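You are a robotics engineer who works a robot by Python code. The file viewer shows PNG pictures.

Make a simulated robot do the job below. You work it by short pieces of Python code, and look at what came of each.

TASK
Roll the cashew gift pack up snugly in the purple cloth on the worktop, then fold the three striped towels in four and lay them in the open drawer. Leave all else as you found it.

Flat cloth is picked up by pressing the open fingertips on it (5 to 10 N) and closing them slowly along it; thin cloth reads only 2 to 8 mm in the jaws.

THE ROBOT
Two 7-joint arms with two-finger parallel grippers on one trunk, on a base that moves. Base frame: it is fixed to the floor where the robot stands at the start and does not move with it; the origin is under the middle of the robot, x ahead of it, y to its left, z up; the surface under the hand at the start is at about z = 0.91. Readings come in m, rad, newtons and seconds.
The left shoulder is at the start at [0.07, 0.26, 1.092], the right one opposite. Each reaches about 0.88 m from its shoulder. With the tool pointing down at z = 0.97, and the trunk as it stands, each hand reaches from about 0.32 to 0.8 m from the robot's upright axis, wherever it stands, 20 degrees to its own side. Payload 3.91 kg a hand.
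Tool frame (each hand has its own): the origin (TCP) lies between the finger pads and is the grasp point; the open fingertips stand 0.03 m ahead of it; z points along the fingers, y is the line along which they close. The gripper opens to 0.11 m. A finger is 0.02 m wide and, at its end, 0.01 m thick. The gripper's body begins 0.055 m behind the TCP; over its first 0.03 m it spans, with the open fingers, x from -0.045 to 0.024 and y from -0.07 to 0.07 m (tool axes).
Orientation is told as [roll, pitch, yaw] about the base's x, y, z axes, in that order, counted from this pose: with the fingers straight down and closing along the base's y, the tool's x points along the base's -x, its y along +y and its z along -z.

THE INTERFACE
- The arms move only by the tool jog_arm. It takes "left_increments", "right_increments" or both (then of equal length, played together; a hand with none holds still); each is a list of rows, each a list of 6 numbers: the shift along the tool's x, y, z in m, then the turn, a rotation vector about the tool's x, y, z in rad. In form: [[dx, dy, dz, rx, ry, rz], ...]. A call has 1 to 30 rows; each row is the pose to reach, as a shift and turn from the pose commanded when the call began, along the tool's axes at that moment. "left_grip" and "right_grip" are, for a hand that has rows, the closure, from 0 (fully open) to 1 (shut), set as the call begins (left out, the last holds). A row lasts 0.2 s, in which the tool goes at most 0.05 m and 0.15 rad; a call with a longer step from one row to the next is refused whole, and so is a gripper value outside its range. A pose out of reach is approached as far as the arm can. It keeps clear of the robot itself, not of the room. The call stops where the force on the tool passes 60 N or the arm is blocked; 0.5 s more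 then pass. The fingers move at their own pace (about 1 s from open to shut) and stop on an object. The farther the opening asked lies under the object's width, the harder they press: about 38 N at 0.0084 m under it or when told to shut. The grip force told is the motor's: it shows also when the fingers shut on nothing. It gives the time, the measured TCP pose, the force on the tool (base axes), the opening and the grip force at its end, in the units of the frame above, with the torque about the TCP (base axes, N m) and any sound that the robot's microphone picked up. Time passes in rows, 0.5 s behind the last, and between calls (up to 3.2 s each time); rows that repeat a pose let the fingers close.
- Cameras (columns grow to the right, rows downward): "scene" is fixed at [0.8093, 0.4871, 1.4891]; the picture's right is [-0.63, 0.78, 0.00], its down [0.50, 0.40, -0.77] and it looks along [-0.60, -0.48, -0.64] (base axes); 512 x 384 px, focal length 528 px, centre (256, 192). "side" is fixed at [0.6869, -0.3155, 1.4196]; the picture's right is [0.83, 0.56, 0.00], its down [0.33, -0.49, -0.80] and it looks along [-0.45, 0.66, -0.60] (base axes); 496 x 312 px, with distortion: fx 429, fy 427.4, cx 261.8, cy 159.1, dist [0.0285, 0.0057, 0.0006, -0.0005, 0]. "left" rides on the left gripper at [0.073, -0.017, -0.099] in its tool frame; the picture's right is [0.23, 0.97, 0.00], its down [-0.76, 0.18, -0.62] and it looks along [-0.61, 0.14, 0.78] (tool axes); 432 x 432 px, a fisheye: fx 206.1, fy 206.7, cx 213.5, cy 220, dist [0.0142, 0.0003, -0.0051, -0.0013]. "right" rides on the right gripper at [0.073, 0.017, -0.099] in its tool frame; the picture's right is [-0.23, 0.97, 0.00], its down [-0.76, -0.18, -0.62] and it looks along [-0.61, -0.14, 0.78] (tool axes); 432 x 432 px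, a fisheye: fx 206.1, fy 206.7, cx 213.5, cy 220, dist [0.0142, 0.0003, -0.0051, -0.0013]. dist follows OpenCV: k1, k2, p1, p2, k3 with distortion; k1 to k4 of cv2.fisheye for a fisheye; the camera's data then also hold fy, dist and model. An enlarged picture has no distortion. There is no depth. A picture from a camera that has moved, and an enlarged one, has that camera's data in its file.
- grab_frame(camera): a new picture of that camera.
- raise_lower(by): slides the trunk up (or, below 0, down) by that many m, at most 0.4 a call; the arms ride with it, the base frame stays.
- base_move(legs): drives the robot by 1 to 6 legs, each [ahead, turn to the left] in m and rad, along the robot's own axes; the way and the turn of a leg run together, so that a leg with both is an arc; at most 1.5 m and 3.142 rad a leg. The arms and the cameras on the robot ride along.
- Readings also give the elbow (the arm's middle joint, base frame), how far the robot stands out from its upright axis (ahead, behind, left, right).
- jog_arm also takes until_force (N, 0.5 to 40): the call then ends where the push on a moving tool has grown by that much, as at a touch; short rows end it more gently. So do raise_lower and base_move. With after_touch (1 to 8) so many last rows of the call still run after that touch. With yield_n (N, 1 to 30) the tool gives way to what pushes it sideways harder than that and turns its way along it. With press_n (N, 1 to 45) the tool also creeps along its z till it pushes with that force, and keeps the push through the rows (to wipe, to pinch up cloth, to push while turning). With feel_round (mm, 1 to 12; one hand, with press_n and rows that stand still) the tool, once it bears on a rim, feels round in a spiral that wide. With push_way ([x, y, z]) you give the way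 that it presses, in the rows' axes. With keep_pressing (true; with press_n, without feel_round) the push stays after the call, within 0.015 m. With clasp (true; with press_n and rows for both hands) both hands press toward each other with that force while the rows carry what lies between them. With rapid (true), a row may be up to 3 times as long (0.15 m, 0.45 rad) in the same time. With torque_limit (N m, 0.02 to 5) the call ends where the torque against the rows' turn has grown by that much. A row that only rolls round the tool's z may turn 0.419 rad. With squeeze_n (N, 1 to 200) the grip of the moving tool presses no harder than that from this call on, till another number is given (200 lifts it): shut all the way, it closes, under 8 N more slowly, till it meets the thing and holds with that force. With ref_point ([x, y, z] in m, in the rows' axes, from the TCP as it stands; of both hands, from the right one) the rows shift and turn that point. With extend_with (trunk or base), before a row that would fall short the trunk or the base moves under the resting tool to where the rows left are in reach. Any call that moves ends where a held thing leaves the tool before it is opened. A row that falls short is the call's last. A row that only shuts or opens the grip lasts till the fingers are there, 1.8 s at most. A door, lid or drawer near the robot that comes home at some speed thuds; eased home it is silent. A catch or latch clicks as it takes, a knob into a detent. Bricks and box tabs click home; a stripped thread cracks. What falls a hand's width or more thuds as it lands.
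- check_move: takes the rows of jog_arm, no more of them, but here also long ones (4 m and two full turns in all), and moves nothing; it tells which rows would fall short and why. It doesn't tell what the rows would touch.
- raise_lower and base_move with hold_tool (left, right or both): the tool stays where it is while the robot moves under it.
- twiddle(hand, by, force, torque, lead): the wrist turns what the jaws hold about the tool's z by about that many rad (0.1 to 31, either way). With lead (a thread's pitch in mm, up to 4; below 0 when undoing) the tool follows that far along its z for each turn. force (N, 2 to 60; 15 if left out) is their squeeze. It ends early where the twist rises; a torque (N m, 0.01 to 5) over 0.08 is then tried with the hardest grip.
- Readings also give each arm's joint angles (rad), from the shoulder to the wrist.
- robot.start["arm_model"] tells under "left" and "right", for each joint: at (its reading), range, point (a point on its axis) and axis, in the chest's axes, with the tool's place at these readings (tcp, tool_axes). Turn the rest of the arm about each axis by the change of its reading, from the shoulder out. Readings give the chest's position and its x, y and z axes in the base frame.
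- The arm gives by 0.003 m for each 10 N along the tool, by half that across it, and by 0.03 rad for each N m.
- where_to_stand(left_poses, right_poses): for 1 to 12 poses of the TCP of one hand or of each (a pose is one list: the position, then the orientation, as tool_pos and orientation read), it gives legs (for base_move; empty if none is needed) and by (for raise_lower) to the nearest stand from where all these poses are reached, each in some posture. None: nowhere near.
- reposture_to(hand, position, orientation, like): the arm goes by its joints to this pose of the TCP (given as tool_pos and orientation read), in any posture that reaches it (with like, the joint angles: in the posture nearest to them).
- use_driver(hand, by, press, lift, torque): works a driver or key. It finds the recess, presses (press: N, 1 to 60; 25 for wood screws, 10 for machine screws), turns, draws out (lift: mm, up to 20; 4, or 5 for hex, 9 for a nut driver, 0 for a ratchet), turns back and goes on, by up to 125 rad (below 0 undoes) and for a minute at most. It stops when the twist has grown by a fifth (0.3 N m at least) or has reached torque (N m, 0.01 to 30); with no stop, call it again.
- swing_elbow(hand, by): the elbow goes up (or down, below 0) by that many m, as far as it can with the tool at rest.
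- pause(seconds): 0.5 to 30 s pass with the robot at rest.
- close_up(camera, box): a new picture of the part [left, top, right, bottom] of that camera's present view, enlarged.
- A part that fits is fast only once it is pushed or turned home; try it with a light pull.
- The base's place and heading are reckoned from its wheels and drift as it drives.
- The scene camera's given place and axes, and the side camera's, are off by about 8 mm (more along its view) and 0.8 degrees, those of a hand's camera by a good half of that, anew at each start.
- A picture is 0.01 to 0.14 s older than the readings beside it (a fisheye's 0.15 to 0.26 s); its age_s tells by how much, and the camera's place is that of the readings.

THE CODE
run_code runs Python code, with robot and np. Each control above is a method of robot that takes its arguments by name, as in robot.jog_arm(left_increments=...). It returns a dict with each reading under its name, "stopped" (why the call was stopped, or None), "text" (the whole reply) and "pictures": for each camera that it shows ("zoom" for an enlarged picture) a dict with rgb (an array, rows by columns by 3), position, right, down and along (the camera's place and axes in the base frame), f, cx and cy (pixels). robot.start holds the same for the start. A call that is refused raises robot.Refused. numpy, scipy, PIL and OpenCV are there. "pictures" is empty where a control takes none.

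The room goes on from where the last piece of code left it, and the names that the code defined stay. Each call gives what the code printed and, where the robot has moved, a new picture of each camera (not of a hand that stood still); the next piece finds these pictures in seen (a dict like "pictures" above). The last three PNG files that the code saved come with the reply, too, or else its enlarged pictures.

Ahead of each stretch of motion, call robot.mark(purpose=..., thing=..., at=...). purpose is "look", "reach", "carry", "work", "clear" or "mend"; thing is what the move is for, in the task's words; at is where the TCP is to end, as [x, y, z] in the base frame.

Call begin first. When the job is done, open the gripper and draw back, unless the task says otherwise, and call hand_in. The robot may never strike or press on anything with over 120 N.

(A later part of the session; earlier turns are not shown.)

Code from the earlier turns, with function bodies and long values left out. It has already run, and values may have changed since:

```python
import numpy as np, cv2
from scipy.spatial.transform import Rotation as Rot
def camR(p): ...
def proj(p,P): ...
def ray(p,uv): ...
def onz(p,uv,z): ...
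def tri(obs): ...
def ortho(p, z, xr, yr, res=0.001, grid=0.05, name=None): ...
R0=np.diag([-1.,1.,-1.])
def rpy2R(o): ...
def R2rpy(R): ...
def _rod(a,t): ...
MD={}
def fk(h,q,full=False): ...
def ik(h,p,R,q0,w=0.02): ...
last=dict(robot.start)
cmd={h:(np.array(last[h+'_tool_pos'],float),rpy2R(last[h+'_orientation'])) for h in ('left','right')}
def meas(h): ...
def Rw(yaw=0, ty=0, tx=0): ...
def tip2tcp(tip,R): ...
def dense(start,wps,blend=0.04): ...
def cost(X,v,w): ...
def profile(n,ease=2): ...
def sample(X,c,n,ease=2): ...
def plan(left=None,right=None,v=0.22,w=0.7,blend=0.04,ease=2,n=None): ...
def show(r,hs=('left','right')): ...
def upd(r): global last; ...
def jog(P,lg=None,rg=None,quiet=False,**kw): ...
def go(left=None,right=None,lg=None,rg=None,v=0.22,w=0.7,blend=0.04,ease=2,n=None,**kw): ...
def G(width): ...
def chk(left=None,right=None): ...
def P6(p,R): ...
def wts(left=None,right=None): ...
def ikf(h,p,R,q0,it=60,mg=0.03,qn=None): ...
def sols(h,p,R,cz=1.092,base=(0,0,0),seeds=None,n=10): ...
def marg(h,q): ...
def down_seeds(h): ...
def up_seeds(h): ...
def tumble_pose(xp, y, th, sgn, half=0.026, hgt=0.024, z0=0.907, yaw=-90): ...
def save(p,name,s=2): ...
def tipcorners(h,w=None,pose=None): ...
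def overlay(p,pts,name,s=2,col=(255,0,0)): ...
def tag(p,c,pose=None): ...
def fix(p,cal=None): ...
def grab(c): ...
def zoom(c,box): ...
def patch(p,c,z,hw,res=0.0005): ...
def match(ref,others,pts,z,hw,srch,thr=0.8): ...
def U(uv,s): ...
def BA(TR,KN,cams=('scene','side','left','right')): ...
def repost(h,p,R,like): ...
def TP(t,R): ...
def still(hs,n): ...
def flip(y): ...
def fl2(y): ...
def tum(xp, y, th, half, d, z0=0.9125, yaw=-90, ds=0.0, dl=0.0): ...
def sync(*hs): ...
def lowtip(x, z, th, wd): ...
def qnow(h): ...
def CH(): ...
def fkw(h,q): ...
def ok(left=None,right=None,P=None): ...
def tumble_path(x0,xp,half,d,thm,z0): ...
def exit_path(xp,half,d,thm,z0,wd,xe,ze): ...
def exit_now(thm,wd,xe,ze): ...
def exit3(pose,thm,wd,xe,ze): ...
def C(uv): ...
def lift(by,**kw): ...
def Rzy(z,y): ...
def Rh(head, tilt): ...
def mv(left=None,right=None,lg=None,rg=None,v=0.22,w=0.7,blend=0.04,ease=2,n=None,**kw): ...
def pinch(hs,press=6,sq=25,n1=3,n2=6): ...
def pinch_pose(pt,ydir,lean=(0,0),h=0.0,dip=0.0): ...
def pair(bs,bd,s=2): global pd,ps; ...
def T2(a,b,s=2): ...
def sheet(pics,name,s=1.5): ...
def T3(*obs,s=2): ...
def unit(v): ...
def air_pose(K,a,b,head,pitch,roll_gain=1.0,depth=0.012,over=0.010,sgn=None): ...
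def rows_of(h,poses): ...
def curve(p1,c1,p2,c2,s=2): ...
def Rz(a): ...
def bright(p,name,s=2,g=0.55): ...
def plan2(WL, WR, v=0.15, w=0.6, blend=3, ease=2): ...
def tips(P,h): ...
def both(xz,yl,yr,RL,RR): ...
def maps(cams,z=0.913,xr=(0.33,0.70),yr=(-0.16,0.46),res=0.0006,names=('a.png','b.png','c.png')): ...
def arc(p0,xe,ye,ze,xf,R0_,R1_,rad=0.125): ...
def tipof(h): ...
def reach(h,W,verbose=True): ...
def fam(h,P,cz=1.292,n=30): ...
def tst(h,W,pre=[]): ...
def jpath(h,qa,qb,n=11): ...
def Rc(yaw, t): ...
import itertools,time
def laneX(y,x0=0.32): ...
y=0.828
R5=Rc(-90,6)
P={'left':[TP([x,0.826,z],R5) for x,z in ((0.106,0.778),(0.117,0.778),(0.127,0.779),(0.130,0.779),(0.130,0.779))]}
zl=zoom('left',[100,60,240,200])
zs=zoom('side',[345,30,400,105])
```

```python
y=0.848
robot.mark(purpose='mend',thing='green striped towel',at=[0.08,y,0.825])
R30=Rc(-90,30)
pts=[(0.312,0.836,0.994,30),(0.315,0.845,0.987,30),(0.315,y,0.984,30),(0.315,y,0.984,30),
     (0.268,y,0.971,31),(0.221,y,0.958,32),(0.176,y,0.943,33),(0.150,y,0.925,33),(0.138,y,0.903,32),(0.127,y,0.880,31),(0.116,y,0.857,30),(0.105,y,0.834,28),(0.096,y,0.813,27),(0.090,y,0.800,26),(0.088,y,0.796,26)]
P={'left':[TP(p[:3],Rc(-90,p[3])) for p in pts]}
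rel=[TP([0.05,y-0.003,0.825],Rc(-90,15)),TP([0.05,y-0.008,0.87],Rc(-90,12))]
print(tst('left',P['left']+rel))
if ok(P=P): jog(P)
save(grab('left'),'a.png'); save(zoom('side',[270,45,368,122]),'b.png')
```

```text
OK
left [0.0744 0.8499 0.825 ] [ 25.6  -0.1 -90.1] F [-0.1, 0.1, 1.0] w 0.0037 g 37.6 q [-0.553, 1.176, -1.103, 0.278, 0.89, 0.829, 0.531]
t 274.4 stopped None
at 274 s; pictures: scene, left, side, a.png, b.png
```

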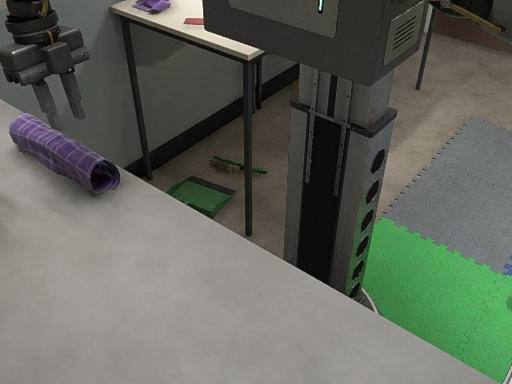

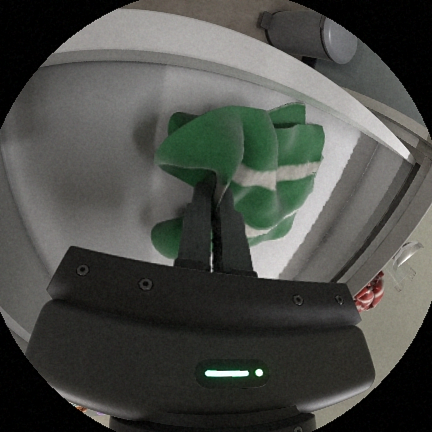

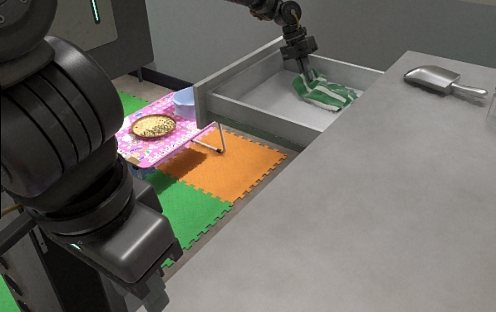

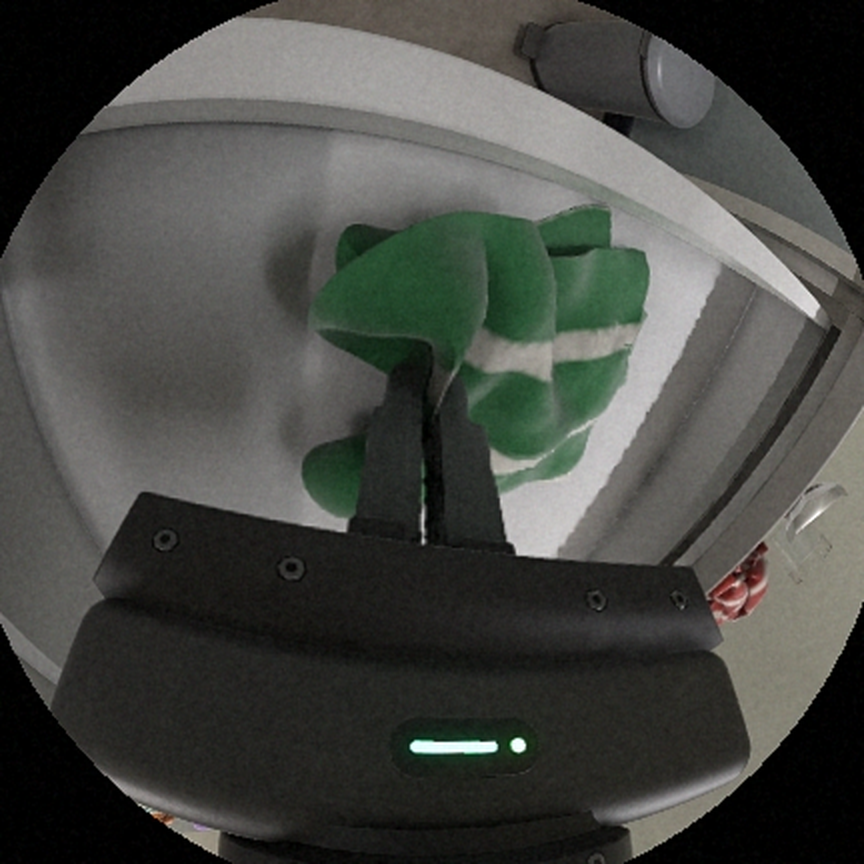

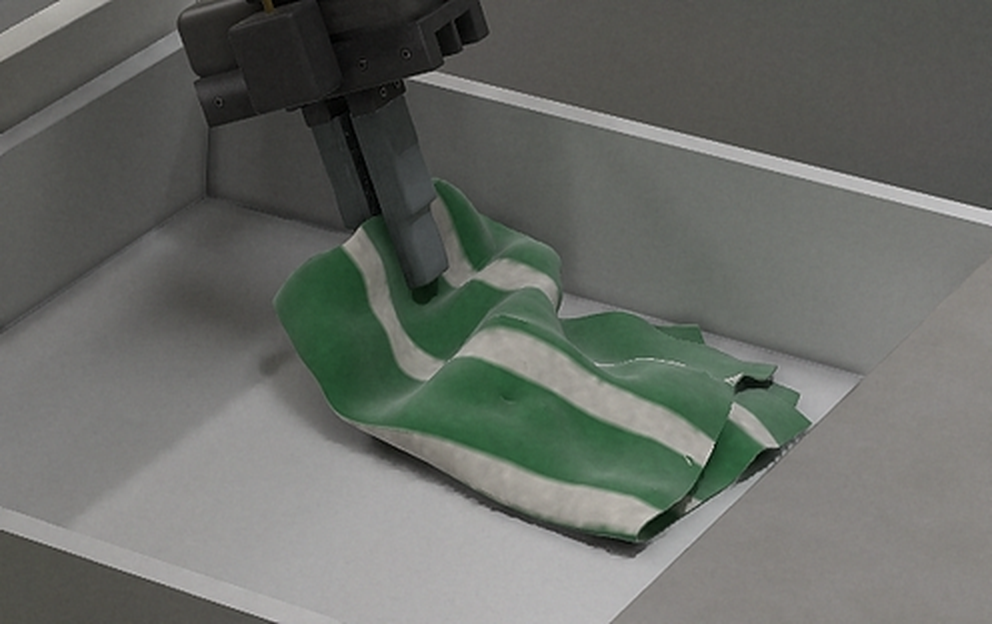

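```python
robot.mark(purpose='work',thing='green striped towel',at=[0.05,y,0.822])
mv(left=[TP([0.058,y,0.793],Rc(-90,20))],v=0.06)
save(zoom('left',[230,80,350,260]),'a.png'); save(zoom('side',[275,55,362,120]),'b.png')
print(last['left_elbow'])
```

```text
left [0.0478 0.85   0.8235] [ 19.6   0.2 -90.2] F [0.6, 0.5, 0.6] w 0.0037 g 38.1 q [-0.567, 1.201, -1.271, 0.284, 0.93, 0.756, 0.609]
t 275.7 stopped None
[-0.011, 0.602, 1.148]
at 276 s; pictures: scene, left, side, a.png, b.png
```

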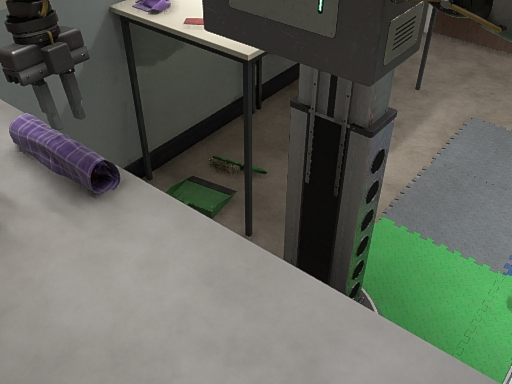

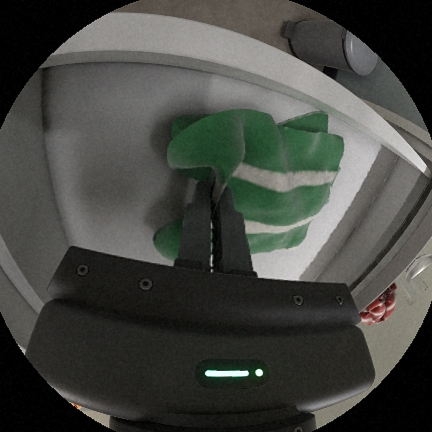

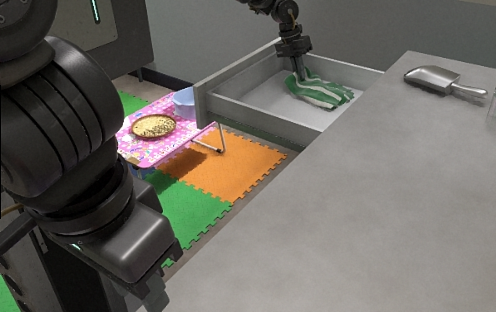

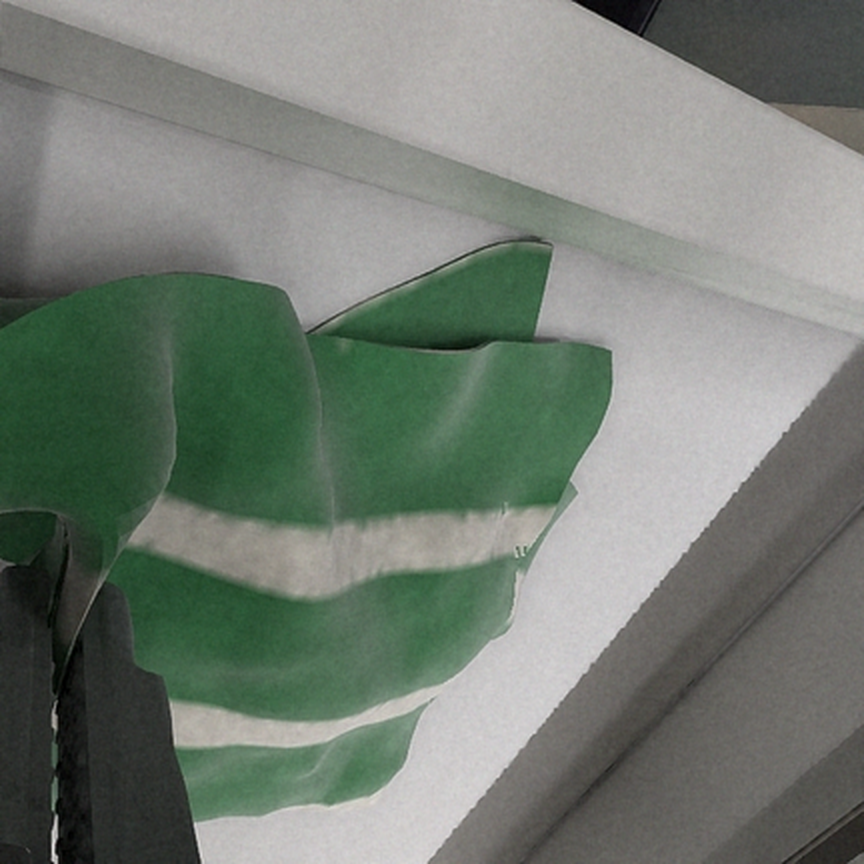

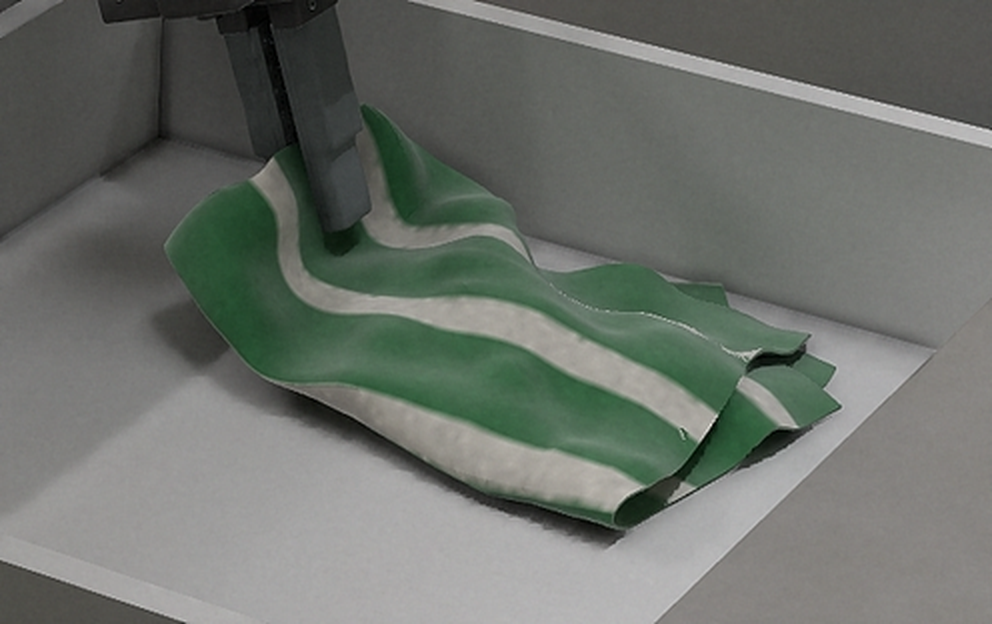

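```python
robot.mark(purpose='clear',thing='green striped towel',at=[0.15,0.77,0.98])
W1=[TP([0.054,y,0.795],Rc(-90,19))]
W2=[TP([0.032,y,0.822],Rc(-90,9)),TP([0.04,y-0.008,0.87],Rc(-90,8)),TP([0.15,0.77,0.95],Rc(-90,12))]
P=plan(left=W1,v=0.02,ease=0,n=3); c0=cmd['left']; cmd['left']=W1[-1]; P2=plan(left=W2,v=0.12,blend=0.02); cmd['left']=c0
P={'left':P['left']+P2['left']}
if ok(P=P): jog(P,lg=G(0.04))
zl=zoom('left',[70,10,290,190]); save(zl,'a.png'); zs=zoom('side',[270,58,357,120]); save(zs,'b.png')
ortho(zl,0.78,(-0.04,0.32),(0.70,0.96),0.0005,0.05,name='c.png')
```

```text
left [0.1447 0.7711 0.9808] [ 11.3   0.2 -89.9] F [0.2, 0.0, 0.1] w 0.0398 g 0.1 q [-0.627, 2.054, -1.403, 1.553, 0.717, 0.33, 0.379]
t 279.5 stopped None
at 280 s; pictures: scene, left, side, a.png, b.png, c.png
```

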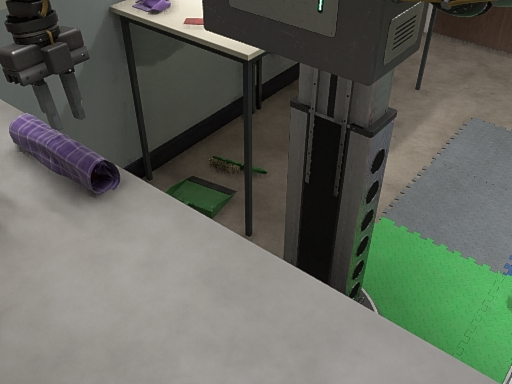

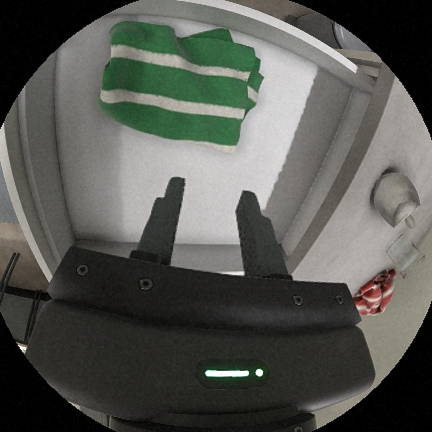

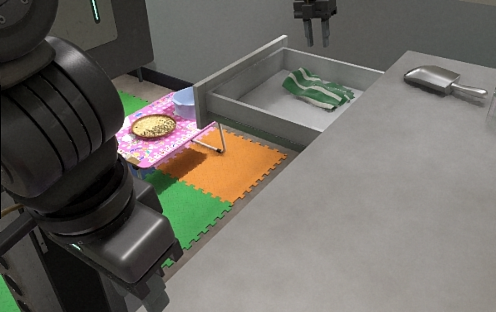

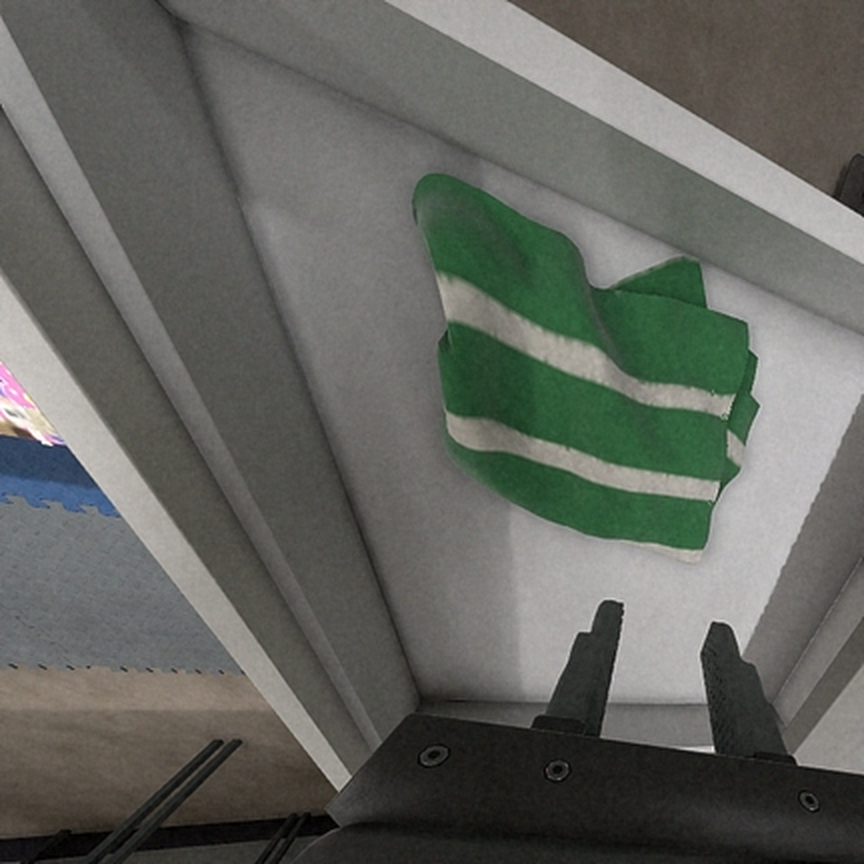

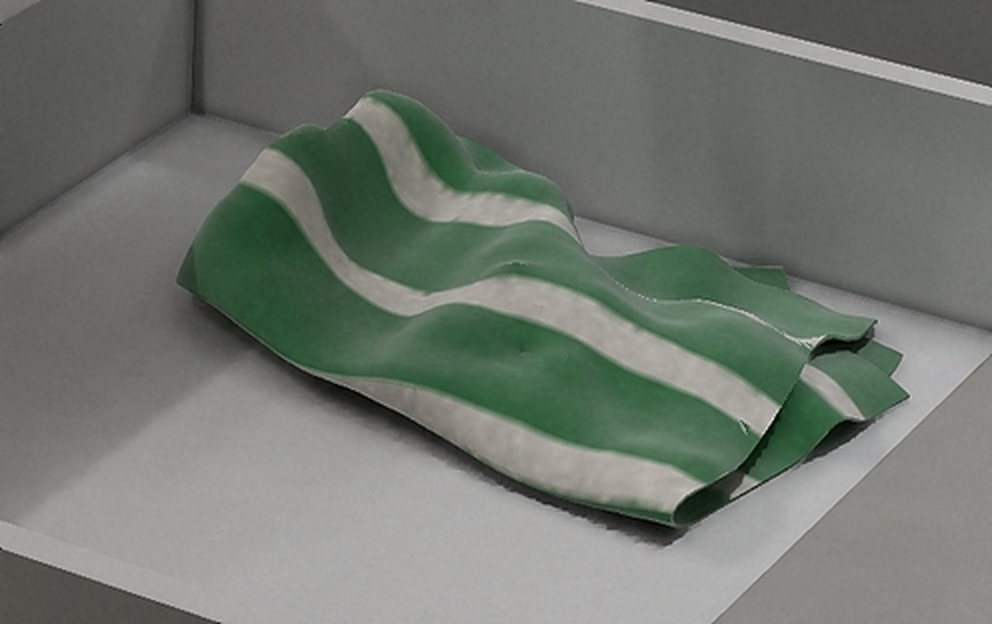

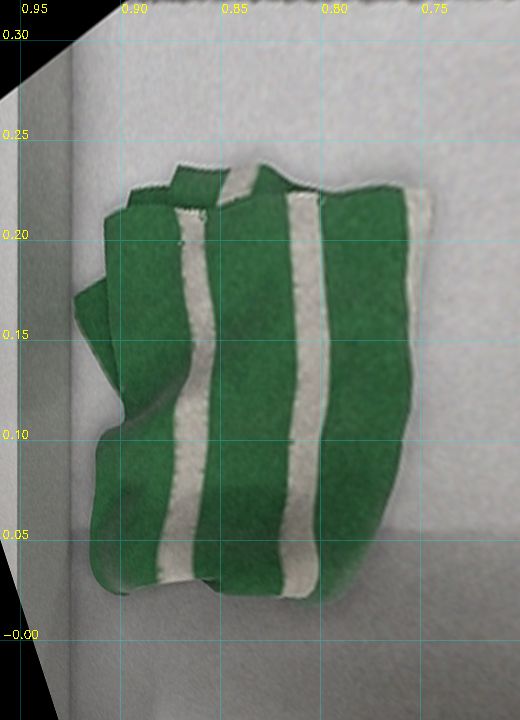

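```python
endp=[TP([0.70,0.42,1.05],Rc(-90,15)),TP([0.55,0.12,0.95],Rw(-90))]
for nm,W in [('a',[TP([0.25,0.62,1.0],Rc(-100,30)),TP([0.40,0.50,1.05],Rc(-115,35))]),
             ('b',[TP([0.28,0.66,0.98],Rc(-100,20)),TP([0.45,0.52,1.03],Rc(-100,20))]),
             ('c',[TP([0.20,0.62,0.93],Rc(-110,40)),TP([0.30,0.48,0.96],Rc(-120,50)),TP([0.45,0.42,1.0],Rc(-110,35))]),
             ('d',[TP([0.20,0.62,0.93],Rc(-150,40)),TP([0.30,0.48,0.96],Rc(-150,50)),TP([0.45,0.42,1.0],Rc(-130,35))]),
             ('e',[TP([0.20,0.62,0.93],Rc(-180,40)),TP([0.30,0.48,0.96],Rc(-170,45)),TP([0.45,0.42,1.0],Rc(-140,35))])]:
    print(nm,tst('left',W+endp))
pr=grab('right'); uv=proj(pr,np.array([0.79,-0.04,0.94])); print(uv)
save(bright(zoom('right',[uv[0]-50,uv[1]-50,uv[0]+50,uv[1]+50])) if False else zoom('right',[max(uv[0]-50,0),uv[1]-50,uv[0]+50,uv[1]+50]),'a.png')
save(zoom('left',[340,255,410,325]),'b.png')
```

```text
a OK
b row 3, 4 (row 3: joint 1, 2 at its end (1 is at the shoulder); short by 0.013 m and 0.017 rad
c OK
d OK
e OK
[ 65.9764 231.3995]
at 280 s; pictures: scene, side, a.png, b.png
```

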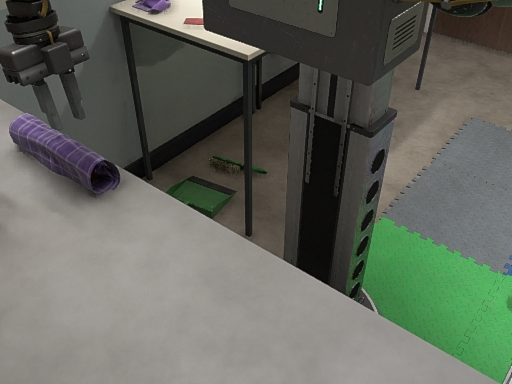

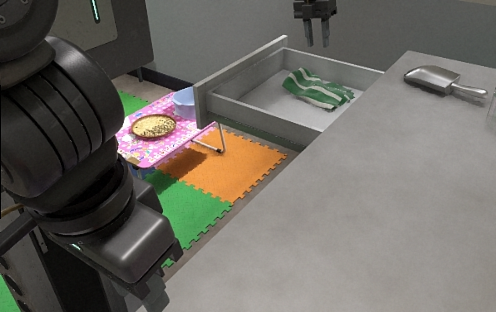

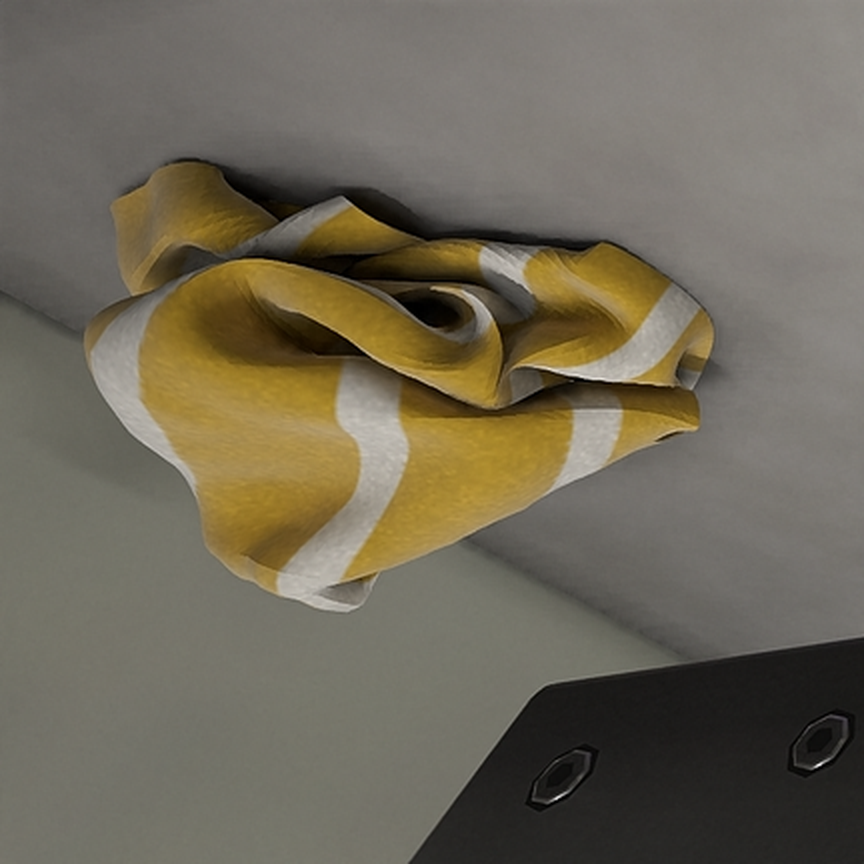

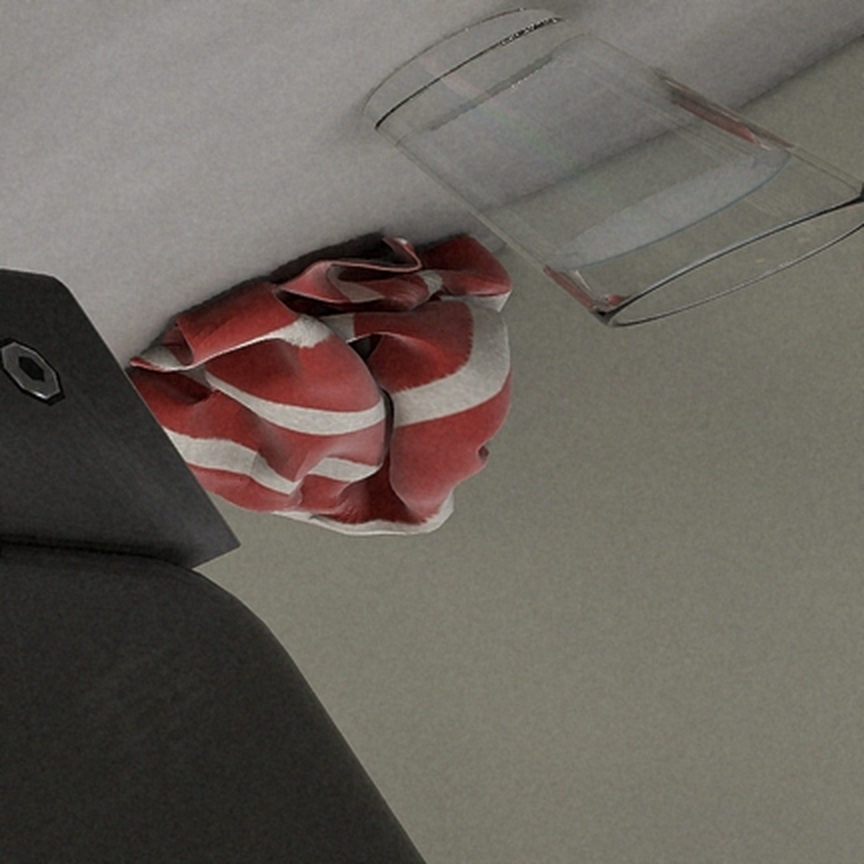

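```python
robot.mark(purpose='reach',thing='red striped towel',at=[0.69,0.43,1.09])
W=[TP([0.25,0.62,1.0],Rc(-100,30)),TP([0.40,0.50,1.05],Rc(-115,35)),TP([0.70,0.43,1.06],Rc(-90,20))]
P=plan(left=W,v=0.22,w=0.7,blend=0.06)
print(tst('left',P['left'][::2]+[TP([0.55,0.12,0.95],Rw(-90))]))
if ok(P=P): jog(P,lg=G(0.05))
pl=grab('left'); uv=proj(pl,np.array([0.80,0.45,0.94])); print(uv)
zl=zoom('left',[uv[0]-85,uv[1]-85,uv[0]+85,uv[1]+85]); save(zl,'a.png')
```

```text
OK
left [0.691  0.4304 1.0848] [ 19.6   0.  -90.3] F [-0.3, 0.5, -0.2] w 0.0498 g 0.0 q [-1.107, 2.559, 0.595, 1.253, -0.707, 0.351, 0.773]
t 283.6 stopped None
[255.7232 134.1646]
at 284 s; pictures: scene, left, side, a.png
```

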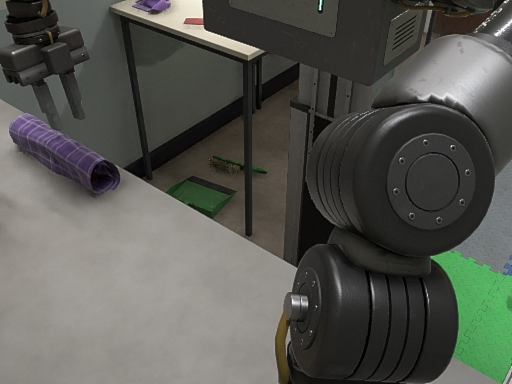

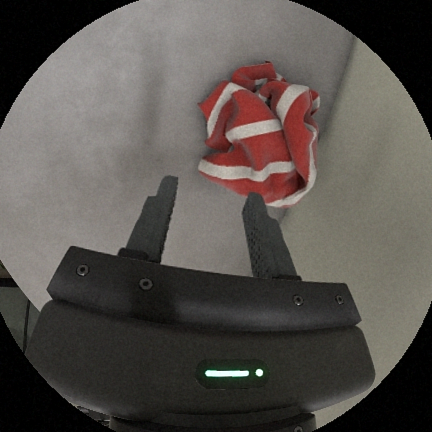

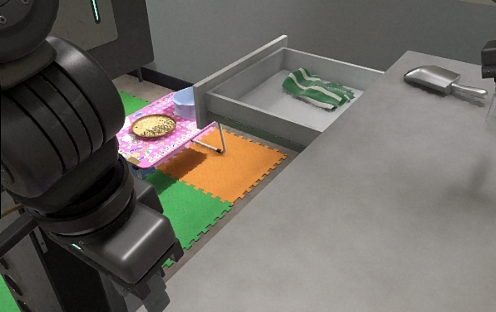

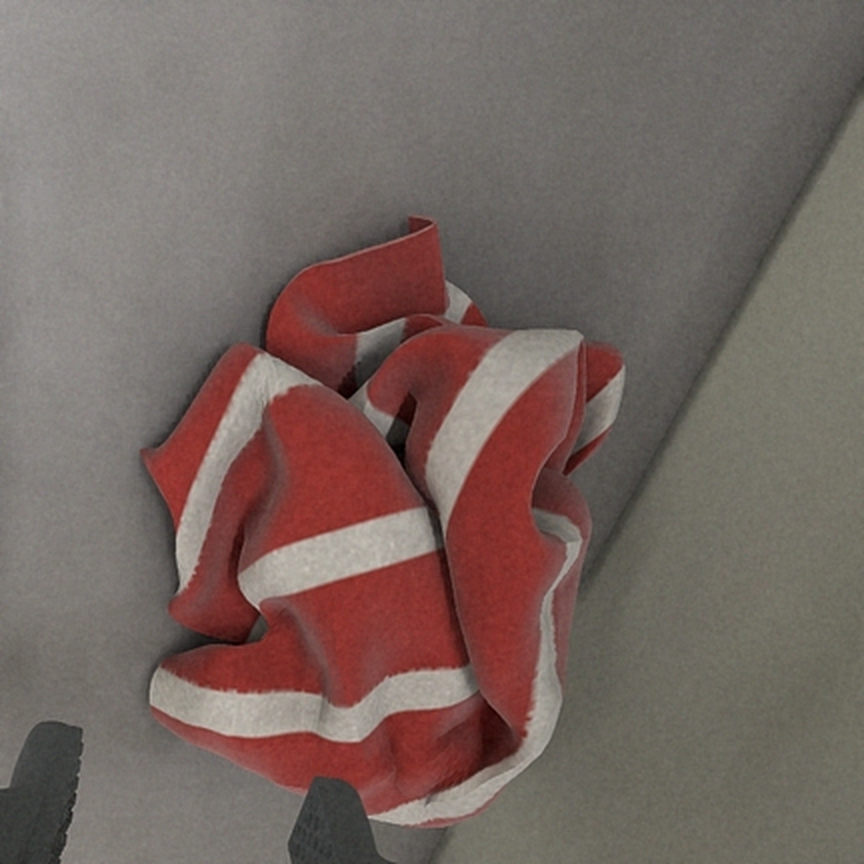

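```python
print(tst('left',[TP([0.55,0.12,0.95],Rw(-90))]), tst('left',[TP([0.55,0.3,1.2],Rw(-90)),TP([0.50,0.17,1.40],Rw(-90,0,-25))]))
def moved(pic,h,p_old,R_old):
    p,R=meas(h); M=R_old@R.T; q=dict(pic)
    q['position']=p_old+M@(np.array(pic['position'])-p)
    for k in ('right','down','along'): q[k]=M@np.array(pic[k])
    return q
zold=moved(zoom('left',[340,255,410,325]),'left',np.array([0.1447,0.7711,0.9808]),Rot.from_euler('xyz',[11.3,0.2,-89.9],degrees=True).as_matrix()@R0)
print({k:(v if k!='rgb' else v.shape) for k,v in zold.items()})
for a,b in [((410,217),(385,240)),((436,222),(420,268)),((305,268),(325,263)),((268,330),(275,290)),((142,452),(132,362))]: T3((zl,a),(zold,b))
z2=zoom('left',[220,45,300,125]); save(z2,'a.png')
ortho(zl,0.925,(0.66,0.92),(0.32,0.62),0.0004,0.05,name='b.png')
```

```text
row 1 (row 1: joint 1, 2 at its end (1 is at the shoulder); short by 0.287 m and 0.279 rad row 1, 2 (row 1: joint 2, 5 at its end (1 is at the shoulder); short by 0.031 m and 0.052 rad
{'position': array([0.1102, 0.8481, 1.0702]), 'right': array([0.956 , 0.2207, 0.1933]), 'down': array([ 0.0447, -0.7608,  0.6474]), 'along': array([ 0.2898, -0.6103, -0.7372]), 'f': 471.1, 'cx': -333.5, 'cy': -34.0, 'age_s': 0.18, 'rgb': (432, 432, 3), 'cam': 'left', 'raw': (array([0.6425, 0.5044, 1.1727]), array([[ 0.9185,  0.2235,  0.3263],
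       [-0.0444, -0.7616,  0.6465],
       [ 0.3929, -0.6083, -0.6896]])), 'pose': (array([0.691 , 0.4304, 1.0848]), array([[ 0.0052,  0.9421,  0.3354],
       [ 1.    , -0.0049, -0.0017],
       [ 0.    ,  0.3354, -0.9421]]))}
[0.7938 0.5466 0.9175] [0.0037 0.0037]
[0.794  0.5461 0.9336] [0.0024 0.0024]
[0.7636 0.5289 0.9182] [0.002 0.002]
[0.7527 0.509  0.9204] [0.0057 0.0057]
[0.7081 0.4596 0.9256] [0.0186 0.0186]
at 284 s; pictures: scene, side, a.png, b.png
```

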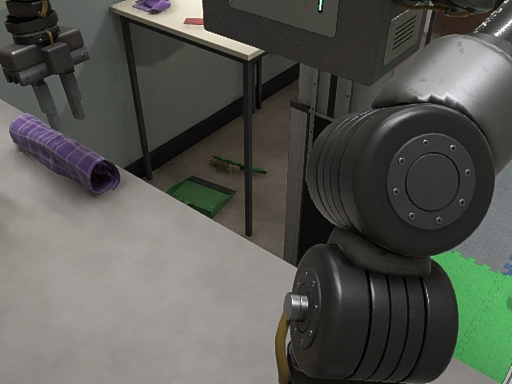

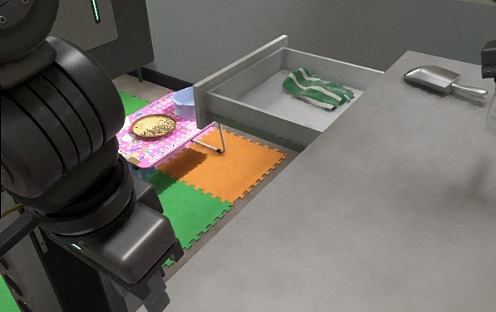

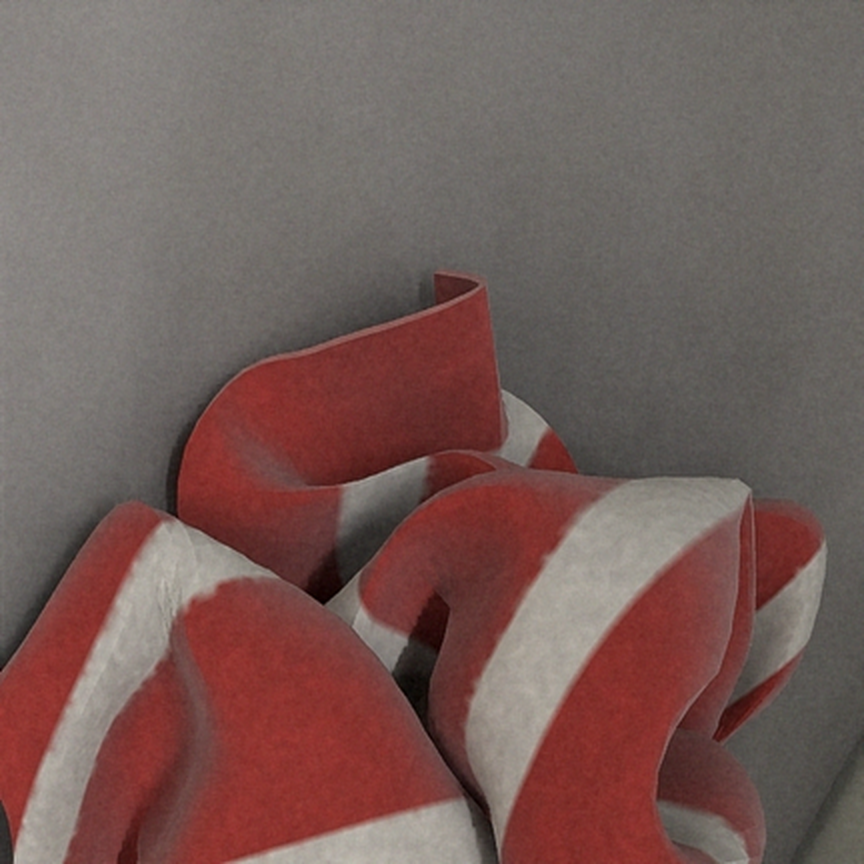

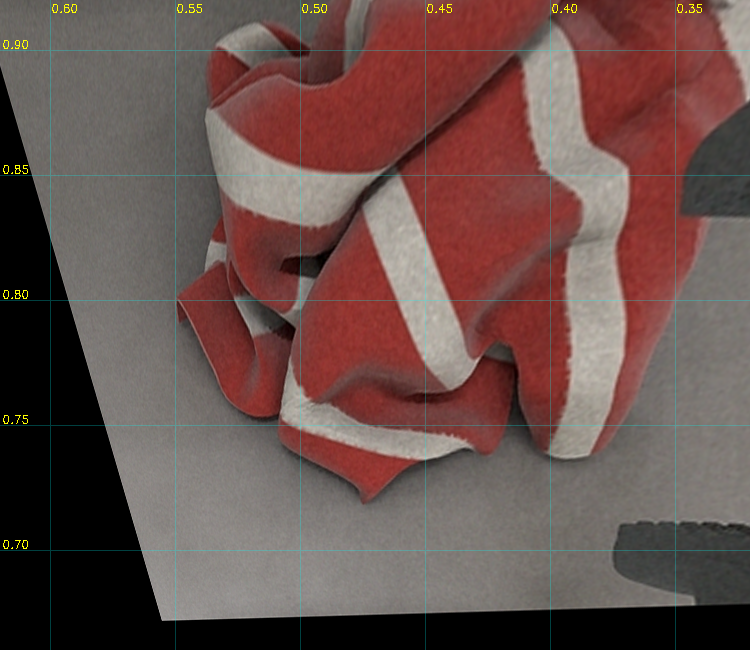

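```python
def jstat(h,qa,qb,n=21):
    T=[];Z=[]
    for t in np.linspace(0,1,n):
        p,R,pts=fkw(h,qa+(qb-qa)*t); T.append(p+0.03*R[:,2]); Z.append(R[:,2])
    T=np.array(T); a,b=T[0],T[-1]; d=b-a; s=np.clip((T-a)@d/(d@d+1e-9),0,1); dev=np.linalg.norm(T-a-s[:,None]*d,axis=1).max()
    return dev,T[:,2].min(),np.linalg.norm(np.diff(T,axis=0),axis=1).sum(),T
qa=qnow('left')
res=[]
for tip in ([0.45,0.40,1.10],[0.55,0.42,1.08],[0.65,0.45,1.05],[0.38,0.50,1.05]):
    for R in (Rc(-90,20),Rc(-120,35),Rc(-150,35)):
        P=TP(tip,R)
        for q in sols('left',P[0],P[1],cz=1.292,seeds=up_seeds('left')[::2]):
            if q[1]<1.5 and marg('left',q)>0.05:
                dev,zm,L,T=jstat('left',qa,q); res.append((dev,zm,L,tip,q.round(2),T[10].round(2)))
res.sort(key=lambda r:r[0])
for r in res[:5]: print(r)
# jog-only ways
hov=TP([0.72,0.45,1.0],Rc(-100,20)); chk_=TP([0.55,0.12,0.95],Rw(-90))
for m,yaw,t in itertools.product(([0.33,0.52,1.0],[0.28,0.56,0.97],[0.36,0.6,1.0],[0.30,0.45,0.98]),(-90,-120,-150),(25,50)):
    P=plan(left=[TP([0.50,0.47,1.04],Rc((yaw-90)/2,t)),TP(m,Rc(yaw,t)),TP([0.48,0.42,1.0],Rc((yaw-100)/2,t*0.7)),hov],v=0.24,w=0.72,blend=0.03,ease=1)['left']
    if len(P)<30: print(m,yaw,t,len(P),tst('left',P+[chk_])[:60])
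```

```text
(np.float64(0.23955321116293637), np.float64(1.0567105839231368), np.float64(0.6225375563650879), [0.45, 0.4, 1.1], array([ 0.94,  1.45, -0.63,  2.32, -1.27, -0.03,  0.32]), array([0.47, 0.63, 1.15]))
(np.float64(0.2610478326340461), np.float64(1.0567105839231368), np.float64(0.6709384445480538), [0.45, 0.4, 1.1], array([ 1.02,  1.41, -0.71,  2.04, -1.32,  0.31, -0.35]), array([0.46, 0.65, 1.16]))
(np.float64(0.2919761150550674), np.float64(1.0567105839231368), np.float64(0.7512010428270974), [0.45, 0.4, 1.1], array([ 1.42,  1.49, -1.18,  2.32, -1.18, -0.03,  0.32]), array([0.44, 0.67, 1.16]))
(np.float64(0.304127696345835), np.float64(1.0567105839231368), np.float64(0.7842176631629465), [0.45, 0.4, 1.1], array([ 1.55,  1.5 , -1.31,  2.32, -1.16, -0.03,  0.32]), array([0.43, 0.68, 1.16]))
(np.float64(0.30495472160778203), np.float64(1.0567105839231368), np.float64(0.7835065560269089), [0.45, 0.4, 1.1], array([ 1.46,  1.45, -1.24,  2.05, -1.2 ,  0.33, -0.33]), array([0.43, 0.68, 1.16]))
[0.33, 0.52, 1.0] -90 25 18 row 17, 18, 19 (row 17: joint 1, 2 at its end (1 is at the s
[0.33, 0.52, 1.0] -90 50 19 row 18, 19, 20 (row 18: joint 1, 2 at its end (1 is at the s
[0.33, 0.52, 1.0] -120 25 18 row 17, 18, 19 (row 17: joint 1, 2 at its end (1 is at the s
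[0.33, 0.52, 1.0] -120 50 19 row 18, 19, 20 (row 18: joint 1, 2 at its end (1 is at the s
[0.33, 0.52, 1.0] -150 25 18 row 17, 18, 19 (row 17: joint 1, 2 at its end (1 is at the s
[0.33, 0.52, 1.0] -150 50 19 row 19, 20 (row 19: joint 1, 2 at its end (1 is at the shoul
[0.28, 0.56, 0.97] -90 25 21 row 20, 21, 22 (row 20: joint 1, 2 at its end (1 is at the s
[0.28, 0.56, 0.97] -90 50 21 row 21, 22 (row 21: joint 1, 2 at its end (1 is at the shoul
[0.28, 0.56, 0.97] -120 25 21 row 20, 21, 22 (row 20: joint 1, 2 at its end (1 is at the s
[0.28, 0.56, 0.97] -120 50 21 row 21, 22 (row 21: joint 1, 2 at its end (1 is at the shoul
[0.28, 0.56, 0.97] -150 25 21 row 20, 21, 22 (row 20: joint 1, 2 at its end (1 is at the s
[0.28, 0.56, 0.97] -150 50 22 row 21, 22, 23 (row 21: joint 1, 2 at its end (1 is at the s
[0.36, 0.6, 1.0] -90 25 19 row 18, 19, 20 (row 18: joint 1, 2 at its end (1 is at the s
[0.36, 0.6, 1.0] -90 50 19 row 19, 20 (row 19: joint 1, 2 at its end (1 is at the shoul
[0.36, 0.6, 1.0] -120 25 19 row 18, 19, 20 (row 18: joint 1, 2 at its end (1 is at the s
[0.36, 0.6, 1.0] -120 50 20 row 19, 20, 21 (row 19: joint 1, 2 at its end (1 is at the s
[0.36, 0.6, 1.0] -150 25 19 row 18, 19, 20 (row 18: joint 1, 2 at its end (1 is at the s
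[0.36, 0.6, 1.0] -150 50 20 row 20, 21 (row 20: joint 1, 2 at its end (1 is at the shoul
[0.3, 0.45, 0.98] -90 25 19 row 9, 10, 18, 19, 20 (row 9: joint 4 at its end (1 is at th
[0.3, 0.45, 0.98] -90 50 19 row 9, 10, 19, 20 (row 9: joint 1, 4 at its end (1 is at the
[0.3, 0.45, 0.98] -120 25 19 row 18, 19, 20 (row 18: joint 1, 2 at its end (1 is at the s
[0.3, 0.45, 0.98] -120 50 19 row 19, 20 (row 19: joint 1, 2 at its end (1 is at the shoul
[0.3, 0.45, 0.98] -150 25 19 row 18, 19, 20 (row 18: joint 1, 2 at its end (1 is at the s
[0.3, 0.45, 0.98] -150 50 19 row 19, 20 (row 19: joint 1, 2 at its end (1 is at the shoul
at 284 s; pictures: scene, side
```

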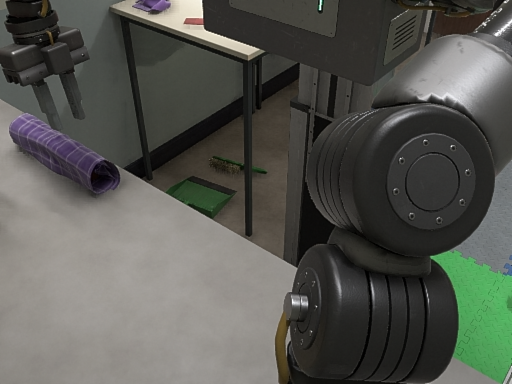

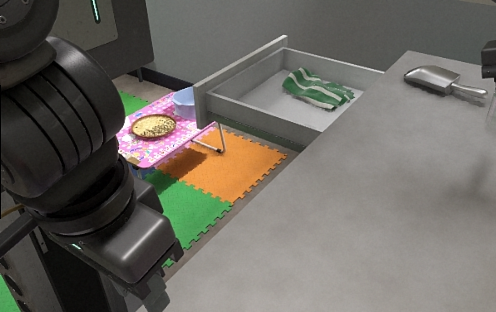

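```python
hov=TP([0.70,0.44,1.02],Rc(-100,18))
QB=[q for q in sols('left',hov[0],hov[1],cz=1.292,seeds=up_seeds('left')) if q[1]<1.5 and q[2]<0]
QB.sort(key=lambda q:-marg('left',q)); qb=QB[0]; print(qb.round(2),marg('left',qb))
from scipy.optimize import minimize
lo,hi=MD['left']['rng'][:,0]+0.08,MD['left']['rng'][:,1]-0.08
def cst(qm):
    d1,z1,L1,T1=jstat('left',qa,qm,11); d2,z2,L2,T2_=jstat('left',qm,qb,11); T=np.vstack([T1,T2_])
    dg=np.linalg.norm(T[:,:2]-[0.66,0.66],axis=1).min()
    return L1+L2+2*(d1+d2)+20*max(0,1.02-T[:,2].min())+10*max(0,0.22-dg)+0.03*(np.abs(qm-qa).sum()+np.abs(qb-qm).sum())
best=None
for q0 in ([0.4,1.55,-0.3,2.1,-1.2,0.1,0.3],[0.9,1.45,-0.63,2.3,-1.27,0,0.3],[0.0,1.7,0.2,2.0,-1.2,0.2,0.3]):
    r_=minimize(cst,q0,method='L-BFGS-B',bounds=list(zip(lo,hi)),options={'maxiter':40})
    if best is None or r_.fun<best.fun: best=r_
qm=best.x; print(qm.round(2),best.fun)
print(jstat('left',qa,qm)[:3],jstat('left',qm,qb)[:3]); jpath('left',qa,qm,6); jpath('left',qm,qb,6)
```

```text
[ 1.76  0.69 -2.01  1.06 -1.05  0.21  0.26] 0.41740299452268914
[ 0.74  1.98  0.44  2.43 -1.21  0.4   0.3 ] 1.778407217322596
(np.float64(0.0951650945719412), np.float64(1.0567105839231368), np.float64(0.5480920847359685)) (np.float64(0.054259807769148), np.float64(1.0159208196917104), np.float64(0.595031453045534))
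0.0 tip [0.7  0.43 1.06] z [ 0.33 -0.   -0.94] y [ 0.94 -0.01  0.33] elbow [0.37 0.45 1.42]
0.2 tip [0.66 0.44 1.2 ] z [ 0.44 -0.03 -0.9 ] y [ 0.89 -0.1   0.44] elbow [0.29 0.49 1.5 ]
0.4 tip [0.59 0.44 1.31] z [ 0.55 -0.07 -0.83] y [ 0.8  -0.22  0.55] elbow [0.19 0.53 1.54]
0.6 tip [0.5  0.43 1.38] z [ 0.66 -0.11 -0.75] y [ 0.67 -0.37  0.64] elbow [0.1  0.56 1.53]
0.8 tip [0.42 0.42 1.41] z [ 0.76 -0.13 -0.64] y [ 0.48 -0.54  0.69] elbow [0.02 0.58 1.49]
1.0 tip [0.36 0.4  1.42] z [ 0.86 -0.14 -0.5 ] y [ 0.27 -0.71  0.65] elbow [-0.02  0.6   1.43]
0.0 tip [0.36 0.4  1.42] z [ 0.86 -0.14 -0.5 ] y [ 0.27 -0.71  0.65] elbow [-0.02  0.6   1.43]
0.2 tip [0.43 0.45 1.37] z [ 0.79 -0.36 -0.5 ] y [ 0.4  -0.32  0.86] elbow [0.04 0.63 1.35]
0.4 tip [0.53 0.45 1.27] z [ 0.67 -0.51 -0.53] y [ 0.59 -0.05  0.8 ] elbow [0.13 0.64 1.29]
0.6 tip [0.61 0.41 1.15] z [ 0.51 -0.56 -0.65] y [0.79 0.   0.62] elbow [0.23 0.6  1.27]
0.8 tip [0.66 0.38 1.05] z [ 0.36 -0.42 -0.83] y [ 0.9  -0.07  0.42] elbow [0.32 0.55 1.29]
1.0 tip [0.7  0.44 1.02] z [ 0.3  -0.05 -0.95] y [ 0.94 -0.16  0.31] elbow [0.38 0.48 1.34]
at 284 s; pictures: none, as the robot has not moved
```

```python
robot.mark(purpose='mend',thing='left arm posture, for the red striped towel',at=[0.69,0.44,1.05])
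p,R,_=fkw('left',qm)
repost('left',p,R,qm)
print(jstat('left',qnow('left'),qb)[:3])
if abs(qnow('left')-qm).max()<0.3:
    repost('left',hov[0],hov[1],qb)
    pl=grab('left'); uv=proj(pl,np.array([0.78,0.46,0.94])); 
    zl2=zoom('left',[uv[0]-100,max(uv[1]-100,0),uv[0]+100,max(uv[1]-100,0)+200]); save(zl2,'a.png')
```

```text
left [0.331  0.4076 1.4349] [  52.4   34.9 -122.7] F [0.4, 0.6, 1.8] w 0.0498 g 0.1 q [0.749, 1.988, 0.429, 2.431, -1.201, 0.401, 0.297]
t 287.8 stopped None
(np.float64(0.05584494704870682), np.float64(1.015936836070405), np.float64(0.5957641498013259))
left [0.6904 0.4418 1.0488] [  18.1   -0.2 -100. ] F [0.3, 0.4, 1.0] w 0.0498 g 0.0 q [1.742, 0.703, -1.944, 1.049, -1.091, 0.183, 0.234]
t 292.1 stopped None
at 292 s; pictures: scene, left, side, a.png
```

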